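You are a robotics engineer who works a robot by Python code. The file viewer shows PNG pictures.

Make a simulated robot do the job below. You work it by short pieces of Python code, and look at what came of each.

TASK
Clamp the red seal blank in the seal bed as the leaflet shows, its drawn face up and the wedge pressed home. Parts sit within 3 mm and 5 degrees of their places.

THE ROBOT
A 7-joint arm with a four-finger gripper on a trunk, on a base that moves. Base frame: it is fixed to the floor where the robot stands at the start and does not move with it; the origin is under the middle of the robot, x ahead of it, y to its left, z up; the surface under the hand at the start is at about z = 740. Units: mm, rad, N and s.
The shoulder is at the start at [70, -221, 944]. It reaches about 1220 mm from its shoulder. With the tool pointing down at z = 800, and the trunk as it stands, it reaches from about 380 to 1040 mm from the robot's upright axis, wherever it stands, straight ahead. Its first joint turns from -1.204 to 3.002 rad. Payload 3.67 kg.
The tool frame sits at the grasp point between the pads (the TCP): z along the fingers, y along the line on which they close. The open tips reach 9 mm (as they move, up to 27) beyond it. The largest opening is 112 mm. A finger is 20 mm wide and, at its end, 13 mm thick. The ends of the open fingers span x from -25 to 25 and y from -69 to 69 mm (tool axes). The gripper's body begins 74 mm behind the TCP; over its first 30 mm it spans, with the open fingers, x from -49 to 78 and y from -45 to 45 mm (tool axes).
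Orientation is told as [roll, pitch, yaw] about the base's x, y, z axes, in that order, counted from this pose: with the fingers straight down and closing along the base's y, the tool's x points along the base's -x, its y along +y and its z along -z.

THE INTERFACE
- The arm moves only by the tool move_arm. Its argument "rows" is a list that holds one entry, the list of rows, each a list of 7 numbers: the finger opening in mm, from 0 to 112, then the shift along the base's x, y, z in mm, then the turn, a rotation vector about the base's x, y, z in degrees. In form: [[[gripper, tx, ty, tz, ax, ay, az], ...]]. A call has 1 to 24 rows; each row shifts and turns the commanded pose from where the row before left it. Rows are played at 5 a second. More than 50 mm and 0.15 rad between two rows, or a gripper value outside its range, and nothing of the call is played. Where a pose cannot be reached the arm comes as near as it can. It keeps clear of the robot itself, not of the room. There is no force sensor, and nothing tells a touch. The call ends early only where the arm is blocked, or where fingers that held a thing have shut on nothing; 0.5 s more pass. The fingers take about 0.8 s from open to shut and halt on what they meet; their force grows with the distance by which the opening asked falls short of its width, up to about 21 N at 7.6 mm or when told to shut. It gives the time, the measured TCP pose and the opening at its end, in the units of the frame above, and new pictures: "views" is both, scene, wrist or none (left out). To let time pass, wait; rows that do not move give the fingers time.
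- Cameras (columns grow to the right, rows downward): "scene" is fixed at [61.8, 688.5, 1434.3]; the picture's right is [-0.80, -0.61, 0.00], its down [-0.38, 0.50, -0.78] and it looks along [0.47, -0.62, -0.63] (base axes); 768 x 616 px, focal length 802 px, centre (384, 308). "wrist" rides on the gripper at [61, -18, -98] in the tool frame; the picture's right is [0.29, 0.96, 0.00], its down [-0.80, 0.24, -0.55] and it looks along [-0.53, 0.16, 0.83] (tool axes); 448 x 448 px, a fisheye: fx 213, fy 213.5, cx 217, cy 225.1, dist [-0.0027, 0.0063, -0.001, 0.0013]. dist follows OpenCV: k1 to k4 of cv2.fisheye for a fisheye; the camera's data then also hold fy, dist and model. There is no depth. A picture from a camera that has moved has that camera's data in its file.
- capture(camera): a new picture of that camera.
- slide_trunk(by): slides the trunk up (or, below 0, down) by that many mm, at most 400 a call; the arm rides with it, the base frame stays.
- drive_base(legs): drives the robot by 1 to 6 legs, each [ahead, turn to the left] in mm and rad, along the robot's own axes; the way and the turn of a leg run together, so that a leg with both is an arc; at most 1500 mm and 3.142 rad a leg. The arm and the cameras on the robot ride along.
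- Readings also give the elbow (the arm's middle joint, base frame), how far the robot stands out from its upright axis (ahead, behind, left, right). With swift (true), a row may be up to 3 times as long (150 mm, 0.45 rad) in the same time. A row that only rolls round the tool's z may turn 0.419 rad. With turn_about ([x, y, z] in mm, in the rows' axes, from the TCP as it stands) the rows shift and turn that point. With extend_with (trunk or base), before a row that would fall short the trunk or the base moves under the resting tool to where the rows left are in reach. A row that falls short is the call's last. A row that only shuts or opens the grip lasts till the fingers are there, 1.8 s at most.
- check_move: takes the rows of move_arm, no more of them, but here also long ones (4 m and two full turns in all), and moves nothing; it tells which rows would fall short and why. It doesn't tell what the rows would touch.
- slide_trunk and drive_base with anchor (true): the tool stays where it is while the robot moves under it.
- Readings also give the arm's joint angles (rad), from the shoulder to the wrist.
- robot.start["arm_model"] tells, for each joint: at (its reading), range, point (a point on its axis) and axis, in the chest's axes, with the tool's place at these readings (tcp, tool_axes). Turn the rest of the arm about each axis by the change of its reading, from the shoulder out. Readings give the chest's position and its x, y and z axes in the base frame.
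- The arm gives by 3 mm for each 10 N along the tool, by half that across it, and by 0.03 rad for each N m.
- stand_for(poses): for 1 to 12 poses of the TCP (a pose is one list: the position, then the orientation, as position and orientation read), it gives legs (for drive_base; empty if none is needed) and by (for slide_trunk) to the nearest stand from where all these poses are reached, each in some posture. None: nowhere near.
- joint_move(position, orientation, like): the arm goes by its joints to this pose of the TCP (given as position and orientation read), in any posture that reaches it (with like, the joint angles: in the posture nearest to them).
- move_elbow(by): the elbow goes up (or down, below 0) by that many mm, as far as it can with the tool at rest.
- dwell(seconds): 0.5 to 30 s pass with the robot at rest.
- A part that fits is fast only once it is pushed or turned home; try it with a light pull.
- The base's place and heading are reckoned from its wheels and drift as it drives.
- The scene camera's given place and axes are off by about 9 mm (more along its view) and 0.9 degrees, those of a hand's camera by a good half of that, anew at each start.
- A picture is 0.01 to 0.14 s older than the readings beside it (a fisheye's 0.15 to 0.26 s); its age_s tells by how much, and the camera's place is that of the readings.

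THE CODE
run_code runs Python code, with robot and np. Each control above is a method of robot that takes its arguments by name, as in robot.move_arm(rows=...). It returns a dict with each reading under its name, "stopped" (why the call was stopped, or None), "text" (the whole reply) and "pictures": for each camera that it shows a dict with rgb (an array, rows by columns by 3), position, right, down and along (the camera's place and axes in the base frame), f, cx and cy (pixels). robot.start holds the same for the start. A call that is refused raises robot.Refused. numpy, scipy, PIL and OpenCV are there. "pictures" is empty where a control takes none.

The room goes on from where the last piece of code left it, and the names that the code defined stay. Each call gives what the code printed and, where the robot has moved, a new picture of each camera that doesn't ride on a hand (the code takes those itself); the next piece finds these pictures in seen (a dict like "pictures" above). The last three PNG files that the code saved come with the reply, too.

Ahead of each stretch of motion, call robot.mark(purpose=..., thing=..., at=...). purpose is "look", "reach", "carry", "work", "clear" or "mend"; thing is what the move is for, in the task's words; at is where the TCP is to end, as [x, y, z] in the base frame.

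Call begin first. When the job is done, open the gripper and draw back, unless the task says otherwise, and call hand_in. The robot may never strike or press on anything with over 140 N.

Request:
begin()

```text
The code runs in /workdir/runs/start0.
clock: 0.0
position: [632.1, -67.9, 1040.0]
orientation: [0.0, 0.002, 0.0]
width: 111.9
joint angles: [2.932, 0.009, 0.316, 1.843, -0.082, -1.103, 0.346]
elbow: [212.5, -218.1, 1442.3]
trunk travel left (down, up): [-392.0, 448.0]
robot x, y, heading: [-1.9, -1.3, -0.0]
stands out: [694.0, 280.0, 300.0, 300.0]
chest position: [0.9, 0.2, 943.7]
chest axes: [[1.0, 0.0, -0.0001], [0.0, 1.0, 0.0002], [0.0001, -0.0002, 1.0]]
at 0 s; pictures: scene
```

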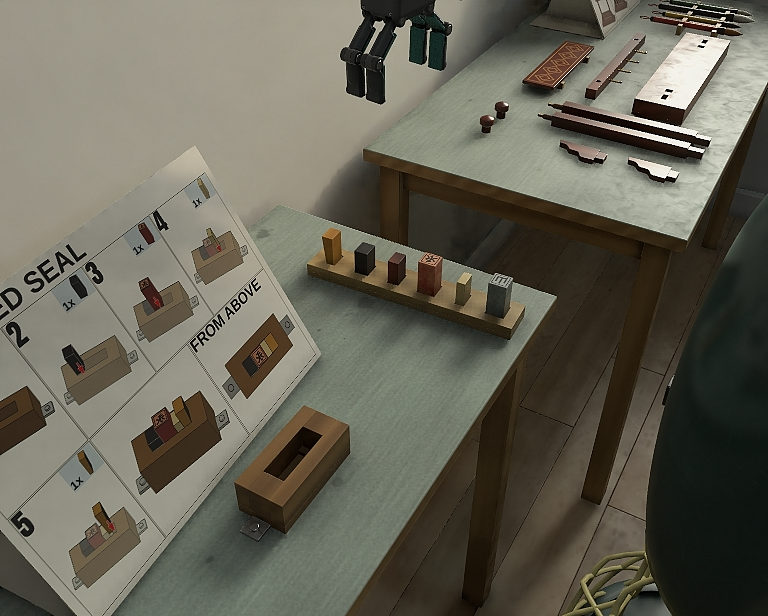

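```python
from PIL import Image
import cv2
print(robot.start.keys())
print(robot.start['arm_model'])
s=robot.capture(camera='scene')['pictures']['scene']
w=robot.capture(camera='wrist')['pictures']['wrist']
print({k:v for k,v in s.items() if k!='rgb'})
print({k:v for k,v in w.items() if k!='rgb'})
S0=s;W0=w
def crop(p,box,sc,name):
    im=Image.fromarray(p['rgb'] if isinstance(p,dict) else p).crop(box)
    im=im.resize((int(im.width*sc),int(im.height*sc)),Image.LANCZOS); im.save(name)
crop(s,(0,130,340,616),3,'a.png')
crop(s,(290,200,550,350),5,'b.png')
crop(w,(0,0,448,448),2.5,'c.png')
```

```text
dict_keys(['stopped', 'text', 'clock', 'position', 'orientation', 'width', 'joint angles', 'elbow', 'trunk travel left (down, up)', 'robot x, y, heading', 'stands out', 'chest position', 'chest axes', 'pictures', 'arm_model'])
{'at': [2.93128, 0.00942, 0.3166, 1.84342, -0.08273, -1.10218, 0.34523], 'range': [[-1.15192, 2.96706], [-0.40143, 2.56563], [-2.56563, 2.56563], [0.03491, 2.51327], [-2.86234, 2.86234], [-2.00713, 2.00713], [-3.00197, 3.00197]], 'point': [[69.9, -136.0, 0.1], [69.9, -221.3, 0.1], [102.4, -222.7, 152.7], [212.3, -214.7, 501.5], [357.8, -165.6, 464.7], [631.8, -66.9, 317.3], [631.8, -66.9, 262.3]], 'axis': [[0.0, -1.0, 0.0002], [0.978, 0.0, -0.2086], [0.2086, -0.0093, 0.978], [-0.3026, 0.9503, 0.0736], [0.8395, 0.3023, -0.4515], [0.3389, -0.9408, 0.0001], [0.0002, -0.0001, -1.0]], 'slides': [False, False, False, False, False, False, False], 'tcp': [631.8, -66.9, 95.8], 'tool_axes': [[-1.0, -0.0004, -0.0002], [-0.0004, 1.0, -0.0001], [0.0002, -0.0001, -1.0]]}
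{'position': array([  61.8,  688.5, 1434.3]), 'right': array([-0.7961, -0.6052,  0.    ]), 'down': array([-0.3803,  0.5002, -0.7779]), 'along': array([ 0.4708, -0.6193, -0.6283]), 'f': 801.8, 'cx': 384.0, 'cy': 308.0, 'age_s': 0.075}
{'position': array([ 571.1,  -86.7, 1136.9]), 'right': array([-0.2875,  0.9578,  0.0017]), 'down': array([0.7978, 0.2385, 0.5538]), 'along': array([ 0.5301,  0.1606, -0.8326]), 'f': 213.0, 'cx': 217.0, 'cy': 225.1, 'fy': 213.5, 'dist': array([-0.0027,  0.0063, -0.001 ,  0.0013]), 'model': 'fisheye', 'age_s': 0.229}
at 0 s; pictures: a.png, b.png, c.png
```

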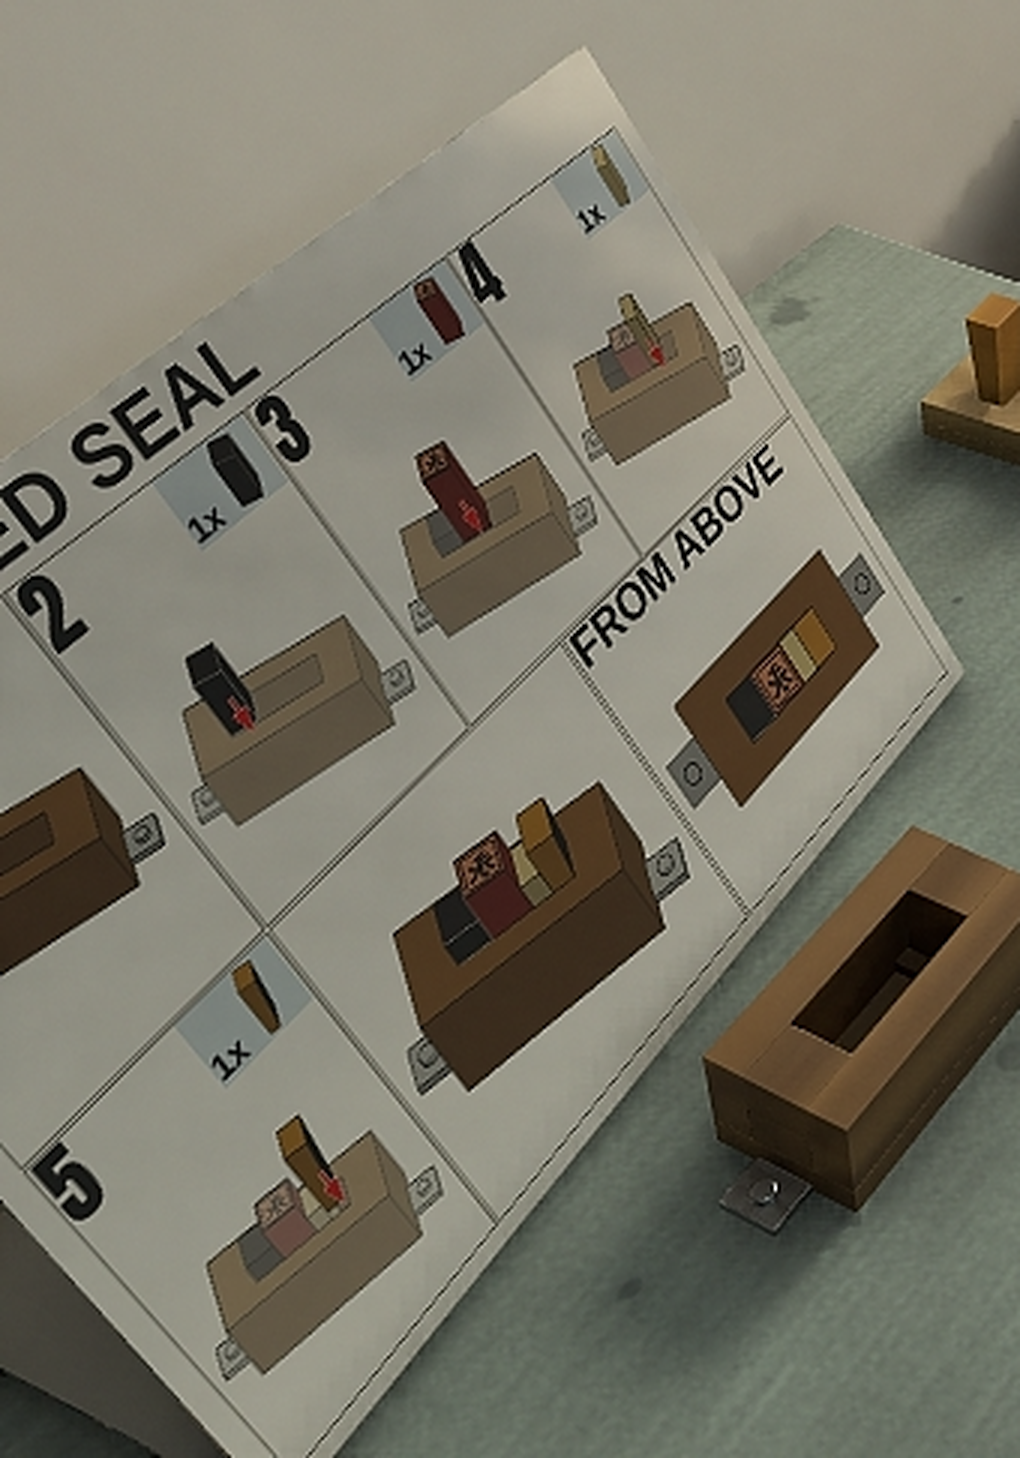

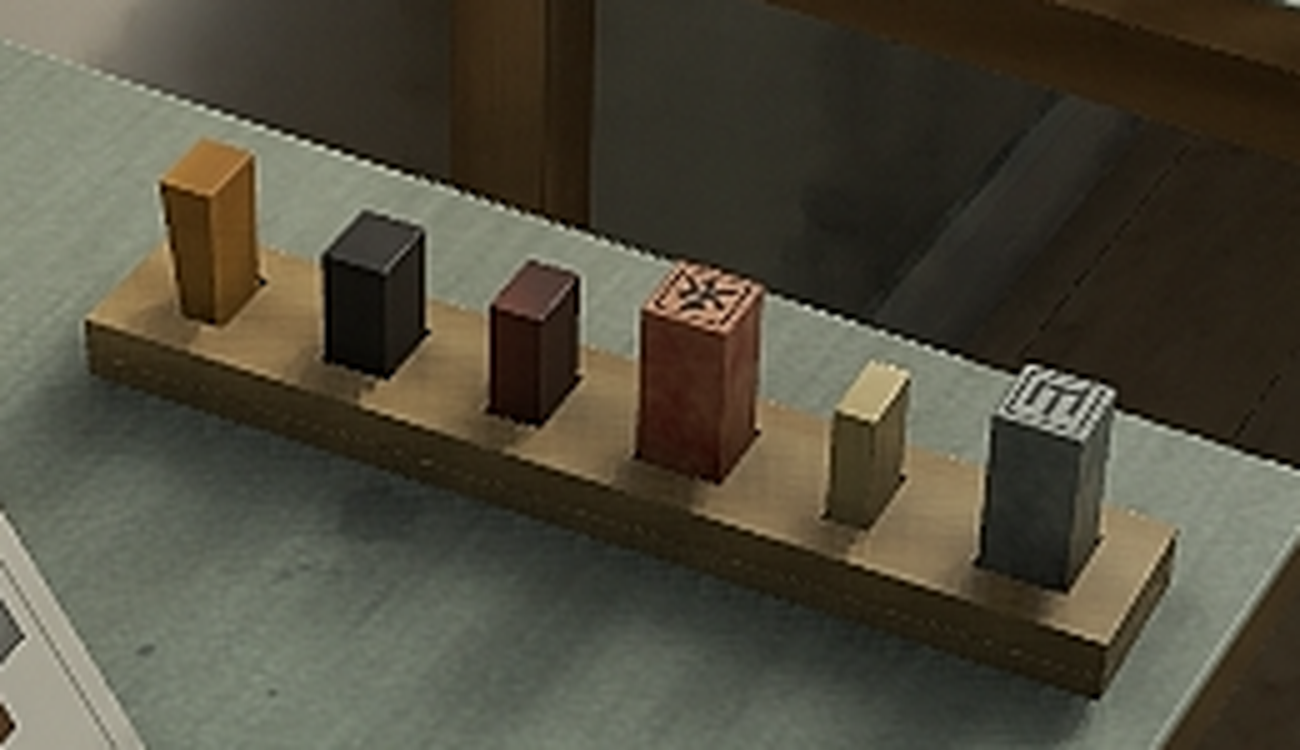

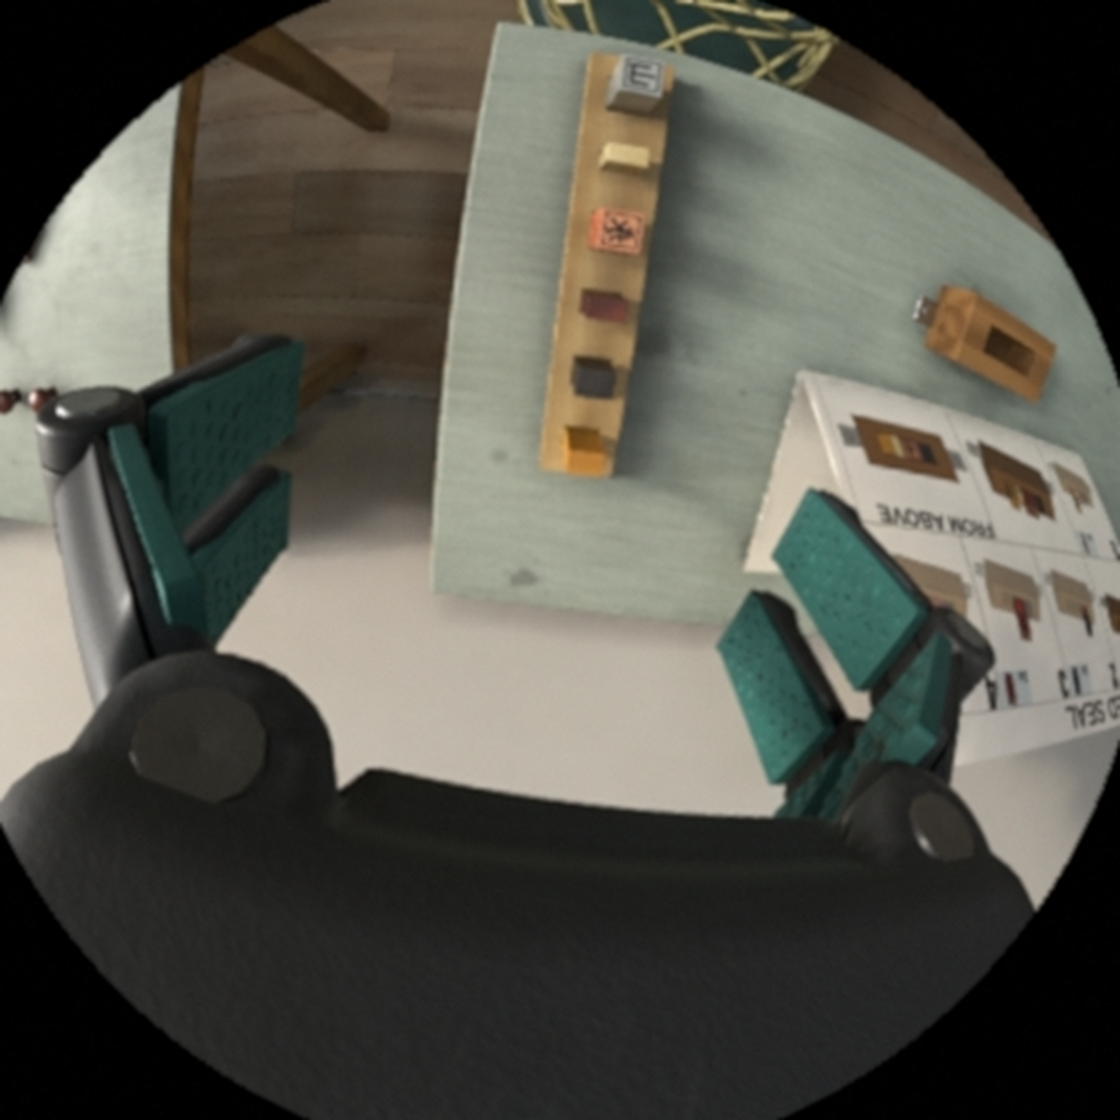

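```python
ims=[robot.capture(camera='scene')['pictures']['scene']['rgb'].astype(float) for i in range(8)]
print([np.abs(i-ims[0]).mean() for i in ims])
SA=np.mean(ims,0).astype(np.uint8)
def gam(a,g=0.7): return (255*(a/255.)**g).astype(np.uint8)
crop(gam(SA),(210,295,310,415),10,'a.png')
crop(gam(SA),(120,375,240,505),9,'b.png')
crop(gam(SA,0.55),(220,395,365,550),7,'c.png')
```

```text
[np.float64(0.0), np.float64(0.79541015625), np.float64(0.7966220519931457), np.float64(0.794435707521645), np.float64(0.7949289209054834), np.float64(0.7960252637987013), np.float64(0.7959428267045454), np.float64(0.794079889294733)]
at 0 s; pictures: a.png, b.png, c.png
```

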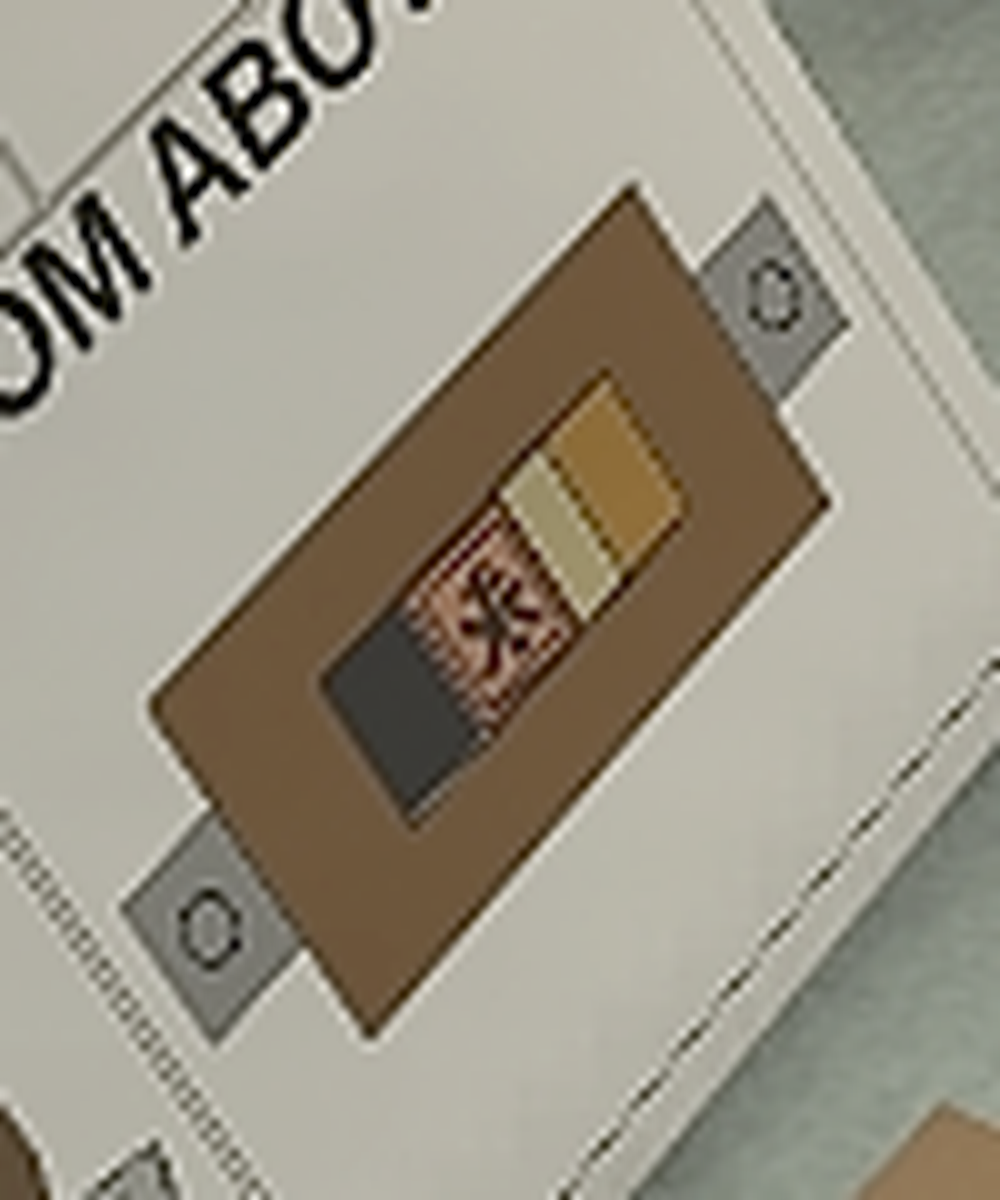

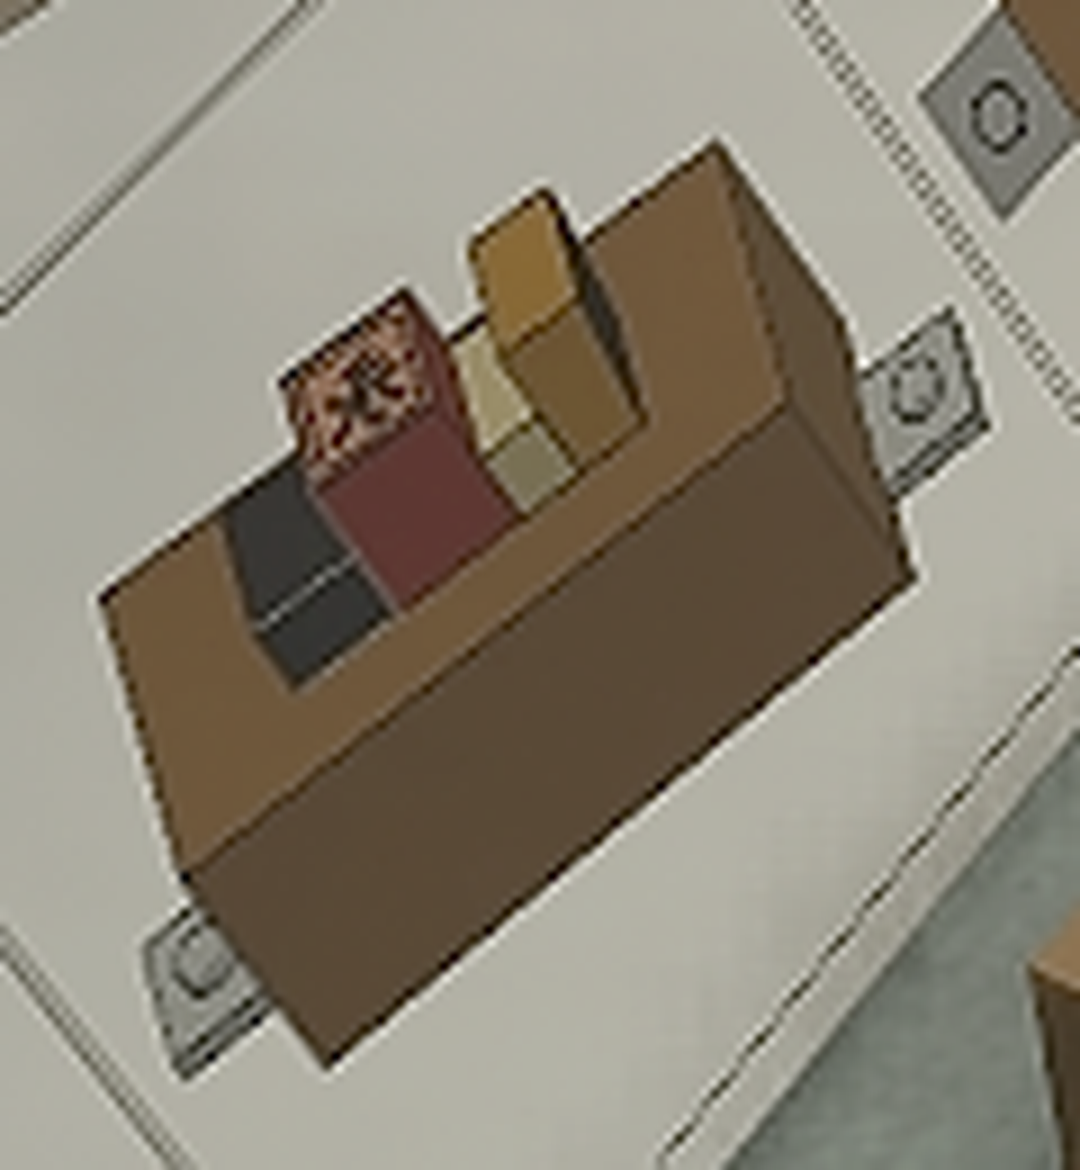

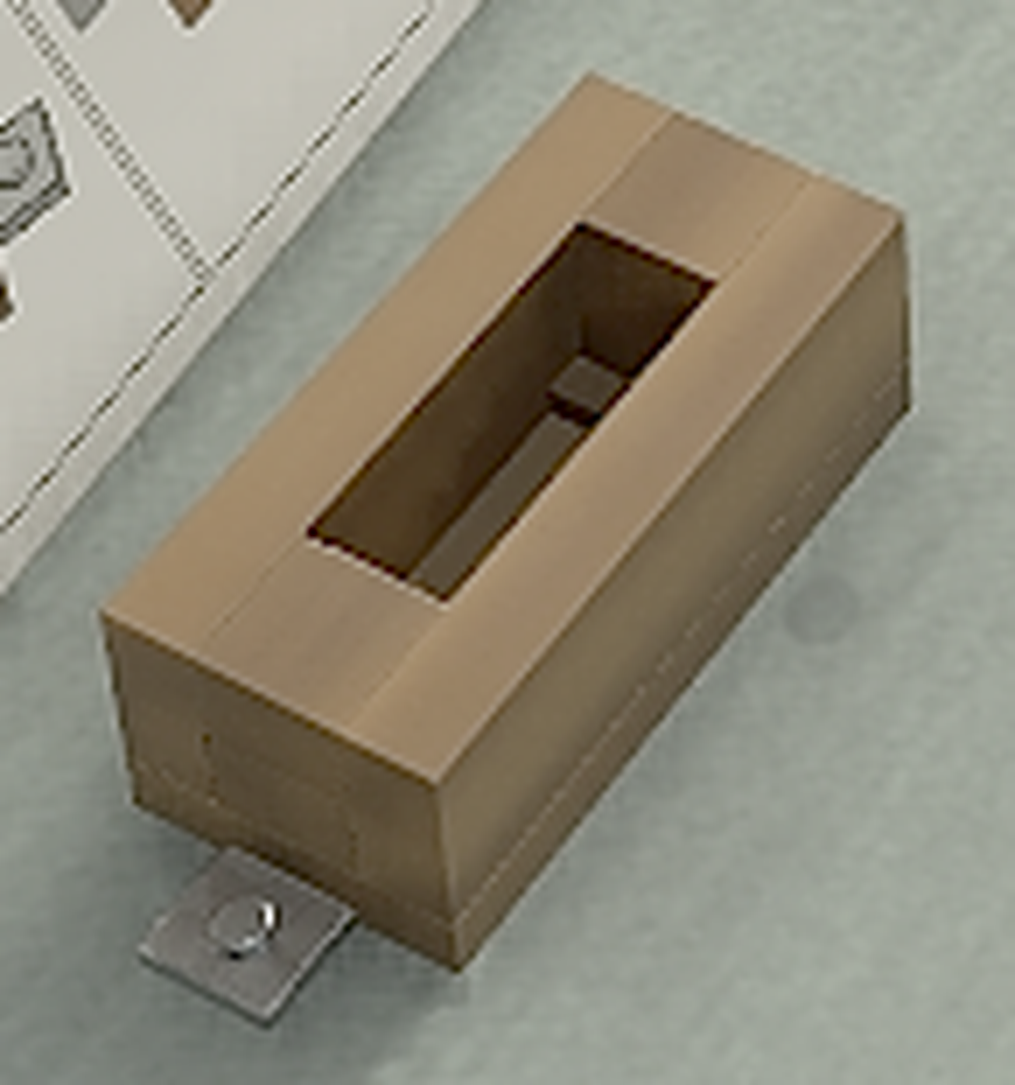

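```python
from scipy.spatial.transform import Rotation as Rot
from scipy.optimize import least_squares
def camR(p): 
    M=np.array([p['right'],p['down'],p['along']]).T
    u,_,vt=np.linalg.svd(M); return u@vt
def ray(p,u,v):
    if p.get('model')=='fisheye':
        K=np.array([[p['f'],0,p['cx']],[0,p['fy'],p['cy']],[0,0,1]])
        x=(u-p['cx'])/p['f']; y=(v-p['cy'])/p['fy']; td=np.hypot(x,y); t=td; k=p['dist']
        for _ in range(20): t=td/(1+k[0]*t**2+k[1]*t**4+k[2]*t**6+k[3]*t**8)
        d=np.array([np.sin(t)*x/td,np.sin(t)*y/td,np.cos(t)])
    else:
        d=np.array([(u-p['cx'])/p['f'],(v-p['cy'])/p['f'],1]); d/=np.linalg.norm(d)
    return camR(p)@d
def onz(p,u,v,z):
    d=ray(p,u,v); return p['position']+d*(z-p['position'][2])/d[2]
def proj(p,X):
    X=np.atleast_2d(np.array(X,float)); c=(X-p['position'])@camR(p)
    if p.get('model')=='fisheye':
        r=np.hypot(c[:,0],c[:,1]); t=np.arctan2(r,c[:,2]); k=p['dist']
        td=t*(1+k[0]*t**2+k[1]*t**4+k[2]*t**6+k[3]*t**8)
        return np.c_[p['cx']+p['f']*td*c[:,0]/r,p['cy']+p['fy']*td*c[:,1]/r]
    return np.c_[p['cx']+p['f']*c[:,0]/c[:,2],p['cy']+p['f']*c[:,1]/c[:,2]]
def px(box,sc,u,v): return (box[0]+u/sc-0.5,box[1]+v/sc-0.5)
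np.set_printoptions(precision=2,suppress=True,linewidth=150)
b=(220,395)
for n,(u,v) in dict(bl=(135,803),bm=(460,972),br=(912,405)).items(): print(n,onz(S0,*px(b,7,u,v),740))
for z in (780,785,790):
  print(z)
  for n,(u,v) in dict(tl=(101,610),tm=(441,787),tr=(905,213),tf=(590,70),s1=(305,533),s2=(446,604),s3=(718,284),s4=(580,221)).items(): print(n,onz(S0,*px(b,7,u,v),z))
b=(290,200)
for n,(u,v) in dict(r1=(90,372),r2=(1100,698),r3=(1172,578)).items(): print(n,onz(S0,*px(b,5,u,v),740))
# leaflet
b=(0,130)
print(onz(S0,*px(b,3,962,675),740),onz(S0,*px(b,3,345,1455),740))
src=np.float32([px(b,3,*q) for q in [(615,128),(948,672),(497,1219),(4,592)]])
dst=np.float32([(1500,150),(1500,1000),(450,1000),(450,150)])
H=cv2.getPerspectiveTransform(src,dst)
Image.fromarray(cv2.warpPerspective(gam(SA),H,(1550,1050),flags=cv2.INTER_CUBIC)).save('a.png')
```

```text
bl [499.8  364.63 740.  ]
bm [440.51 357.21 740.  ]
br [456.03 233.63 740.  ]
780
tl [503.12 361.93 780.  ]
tm [441.96 355.05 780.  ]
tr [458.99 230.03 780.  ]
tf [519.17 236.68 780.  ]
s1 [489.37 333.48 780.  ]
s2 [463.69 330.57 780.  ]
s3 [472.69 259.09 780.  ]
s4 [498.52 262.21 780.  ]
785
tl [499.74 364.43 785.  ]
tm [439.06 357.6  785.  ]
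tr [455.96 233.53 785.  ]
tf [515.67 240.13 785.  ]
s1 [486.1  336.19 785.  ]
s2 [460.62 333.31 785.  ]
s3 [469.55 262.37 785.  ]
s4 [495.18 265.46 785.  ]
790
tl [496.37 366.92 790.  ]
tm [436.15 360.14 790.  ]
tr [452.92 237.04 790.  ]
tf [512.18 243.58 790.  ]
s1 [482.83 338.9  790.  ]
s2 [457.55 336.04 790.  ]
s3 [466.41 265.66 790.  ]
s4 [491.85 268.72 790.  ]
r1 [718.39   8.69 740.  ]
r2 [411.26 -43.88 740.  ]
r3 [420.88 -98.97 740.  ]
[589.77 129.61 740.  ] [506.56 519.99 740.  ]
at 0 s; pictures: a.png
```

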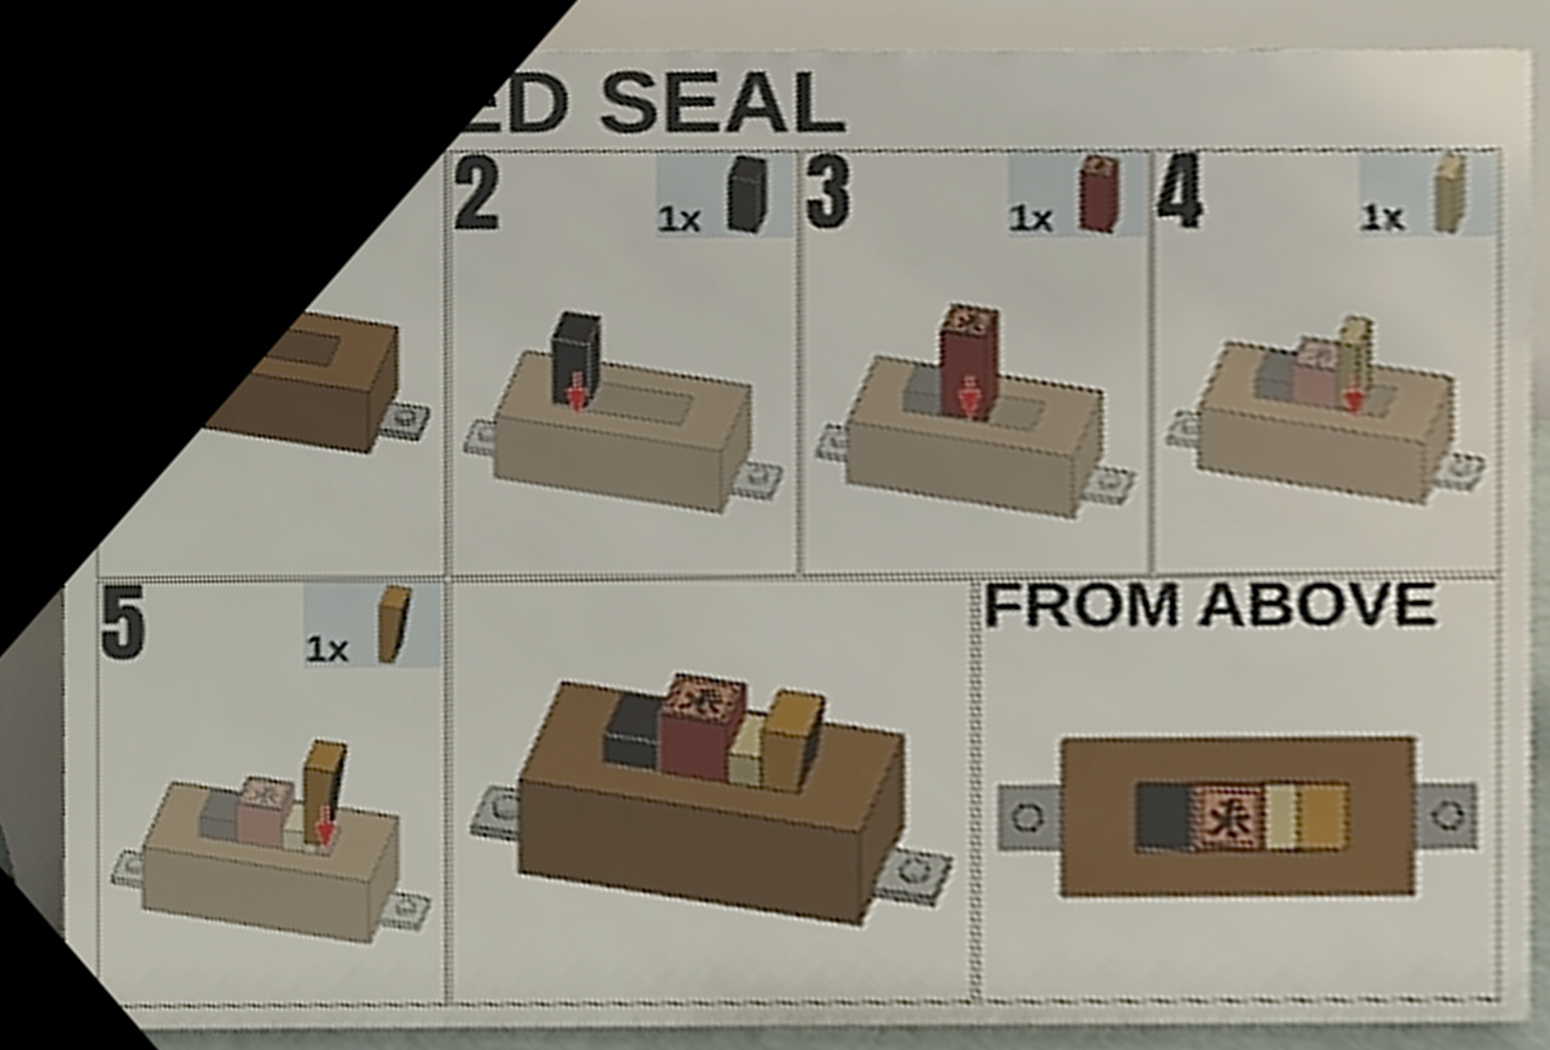

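```python
def cap(cam,n=6):
    ps=[robot.capture(camera=cam)['pictures'][cam] for i in range(n)]
    p=dict(ps[-1]); p['rgbf']=np.mean([q['rgb'].astype(np.float32) for q in ps],0); p['rgb']=np.round(p['rgbf']).astype(np.uint8); return p
S0=cap('scene');W0=cap('wrist')
crop(gam(SA),(300,215,420,300),12,'a.png')
crop(gam(SA),(410,240,530,345),12,'b.png')
crop(W0,(200,10,290,200),7,'c.png')
```

```text
at 0 s; pictures: a.png, b.png, c.png
```

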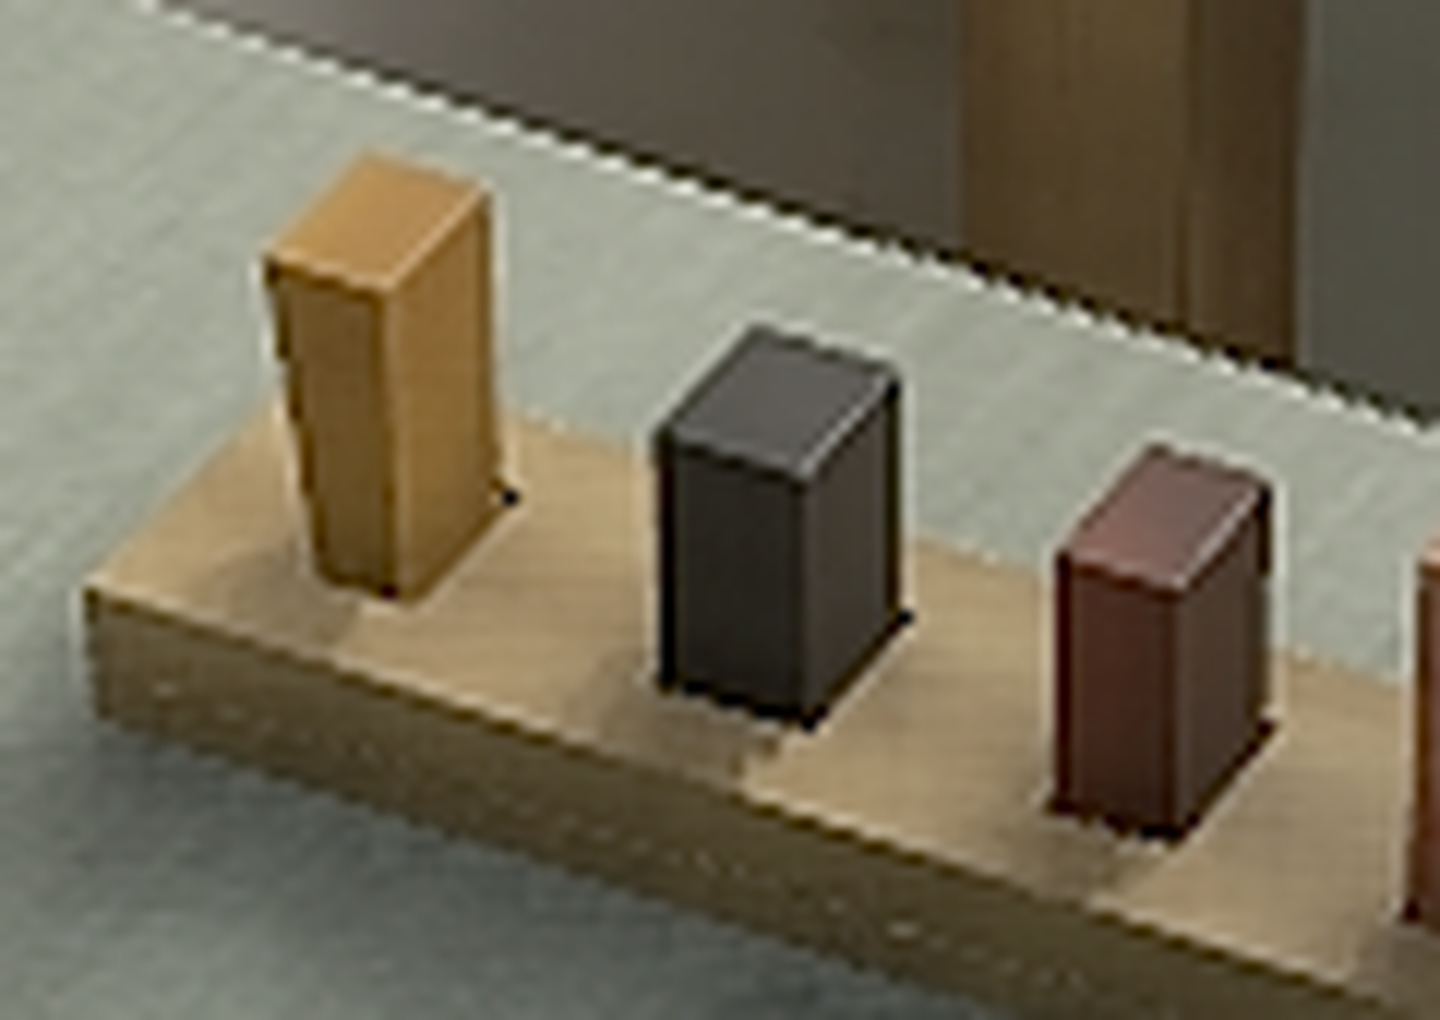

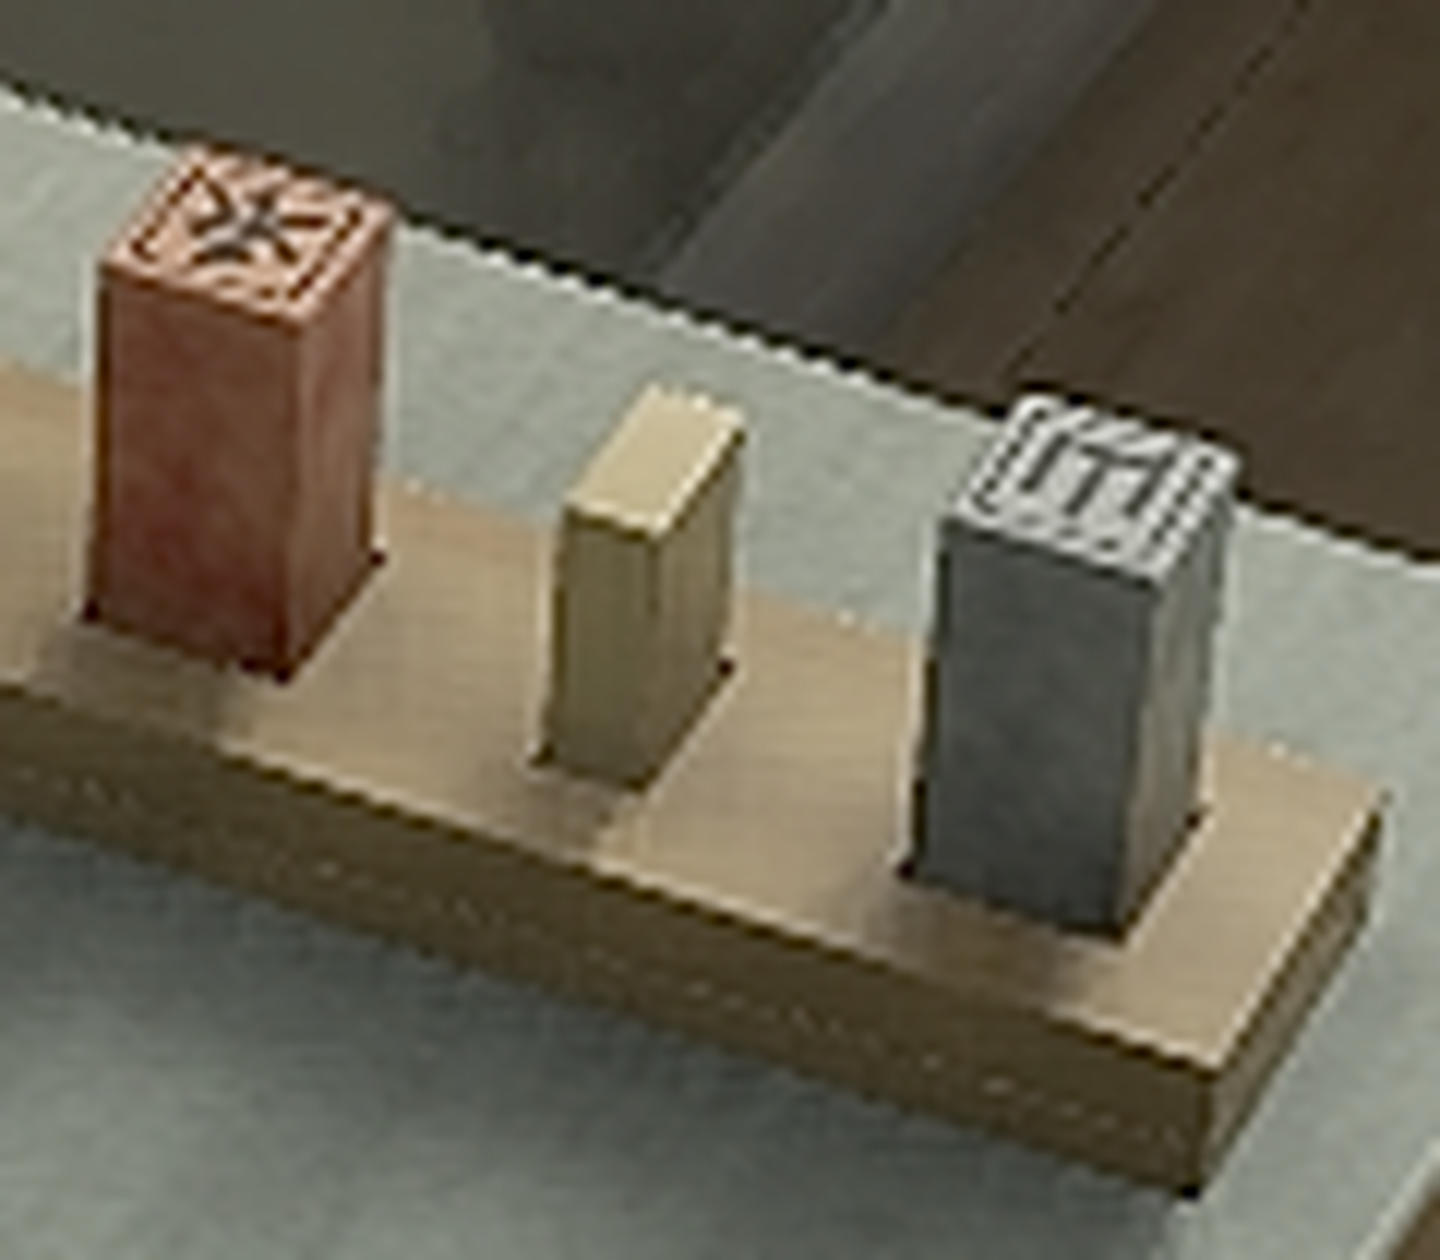

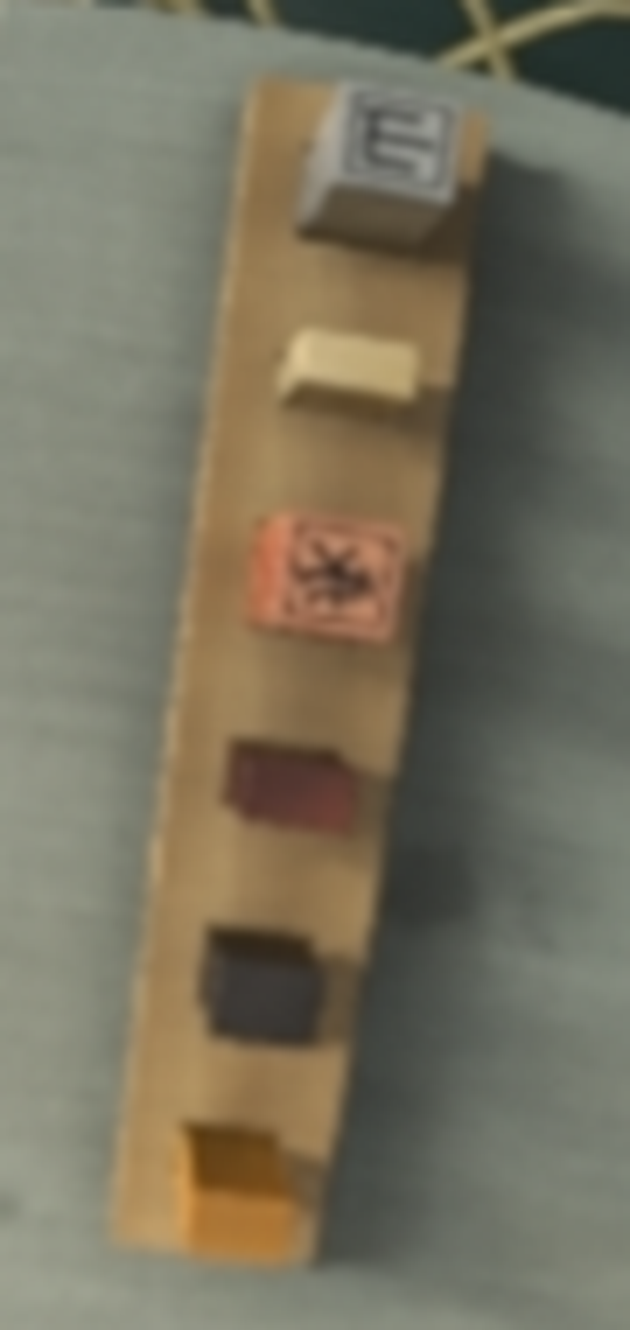

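```python
R0=np.diag([-1.,1,-1])
def toolR(o): return Rot.from_euler('xyz',o).as_matrix()@R0
def Rz(a): return Rot.from_euler('z',a).as_matrix()
b=(300,215)
for z in (754,756,758):
    print(z,onz(S0,*px(b,12,85,590),z),onz(S0,*px((410,240),12,1215,1072),z),onz(S0,*px((410,240),12,1388,795),z))
print(onz(S0,*px(b,12,92,712),740),onz(S0,*px((410,240),12,1198,1198),740))
def vert(b,bot,top,zb=756):
    P=onz(S0,*px(b,12,*bot),zb); d=ray(S0,*px(b,12,*top)); o=S0['position']
    t=np.dot(P[:2]-o[:2],d[:2])/np.dot(d[:2],d[:2]); return P,o+t*d
tops={'wedge':((300,215),(400,598),[(388,292),(490,186),(370,150),(264,256)]),
'black':((300,215),(808,722),[(805,478),(900,368),(755,322),(655,430)]),
'brown':((300,215),(1178,835),[(1182,592),(1273,480),(1152,443),(1058,552)]),
'red':((410,240),(285,675),[(298,325),(394,205),(205,145),(100,265)]),
'pale':((410,240),(640,785),[(660,537),(747,412),(655,383),(565,505)]),
'grey':((410,240),(1120,935),[(1155,588),(1240,455),(1025,390),(940,520)])}
for n,(b,bot,tp) in tops.items():
    P,Q=vert(b,bot,tp[0]); C=np.array([onz(S0,*px(b,12,*q),Q[2]) for q in tp])
    print(n,P,Q,C.mean(0),np.linalg.norm(C-np.roll(C,-1,0),axis=1))
crop(W0,(355,100,435,170),14,'a.png')
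crop(gam(SA),(50,260,110,390),9,'b.png')
crop(gam(SA),(60,440,130,540),10,'c.png')
```

```text
754 [722.76   4.49 754.  ] [413.27 -47.84 754.  ] [ 422.19 -101.64  754.  ]
756 [720.82   6.5  756.  ] [412.24 -45.67 756.  ] [421.13 -99.32 756.  ]
758 [718.87   8.51 758.  ] [411.21 -43.51 758.  ] [420.07 -97.   758.  ]
[718.88   8.86 740.  ] [411.19 -43.34 740.  ]
wedge [689.56 -15.2  756.  ] [689.28 -15.45 800.22] [699.96 -26.31 800.22] [25.07 16.66 25.42 16.82]
black [635.   -25.24 756.  ] [634.9  -25.32 791.19] [647.29 -36.1  791.19] [24.95 19.78 25.03 20.18]
brown [587.03 -33.96 756.  ] [586.96 -34.01 790.84] [597.26 -44.93 790.84] [24.71 15.84 24.47 16.17]
red [532.42 -42.24 756.  ] [532.81 -41.99 805.36] [546.99 -52.99 805.36] [25.98 23.98 26.68 24.47]
pale [489.15 -49.87 756.  ] [489.12 -49.89 791.1 ] [497.22 -61.86 791.1 ] [25.93 11.33 25.67 11.66]
grey [432.46 -59.65 756.  ] [433.11 -59.32 804.27] [447.93 -70.61 804.27] [26.77 25.25 26.51 25.  ]
at 0 s; pictures: a.png, b.png, c.png
```

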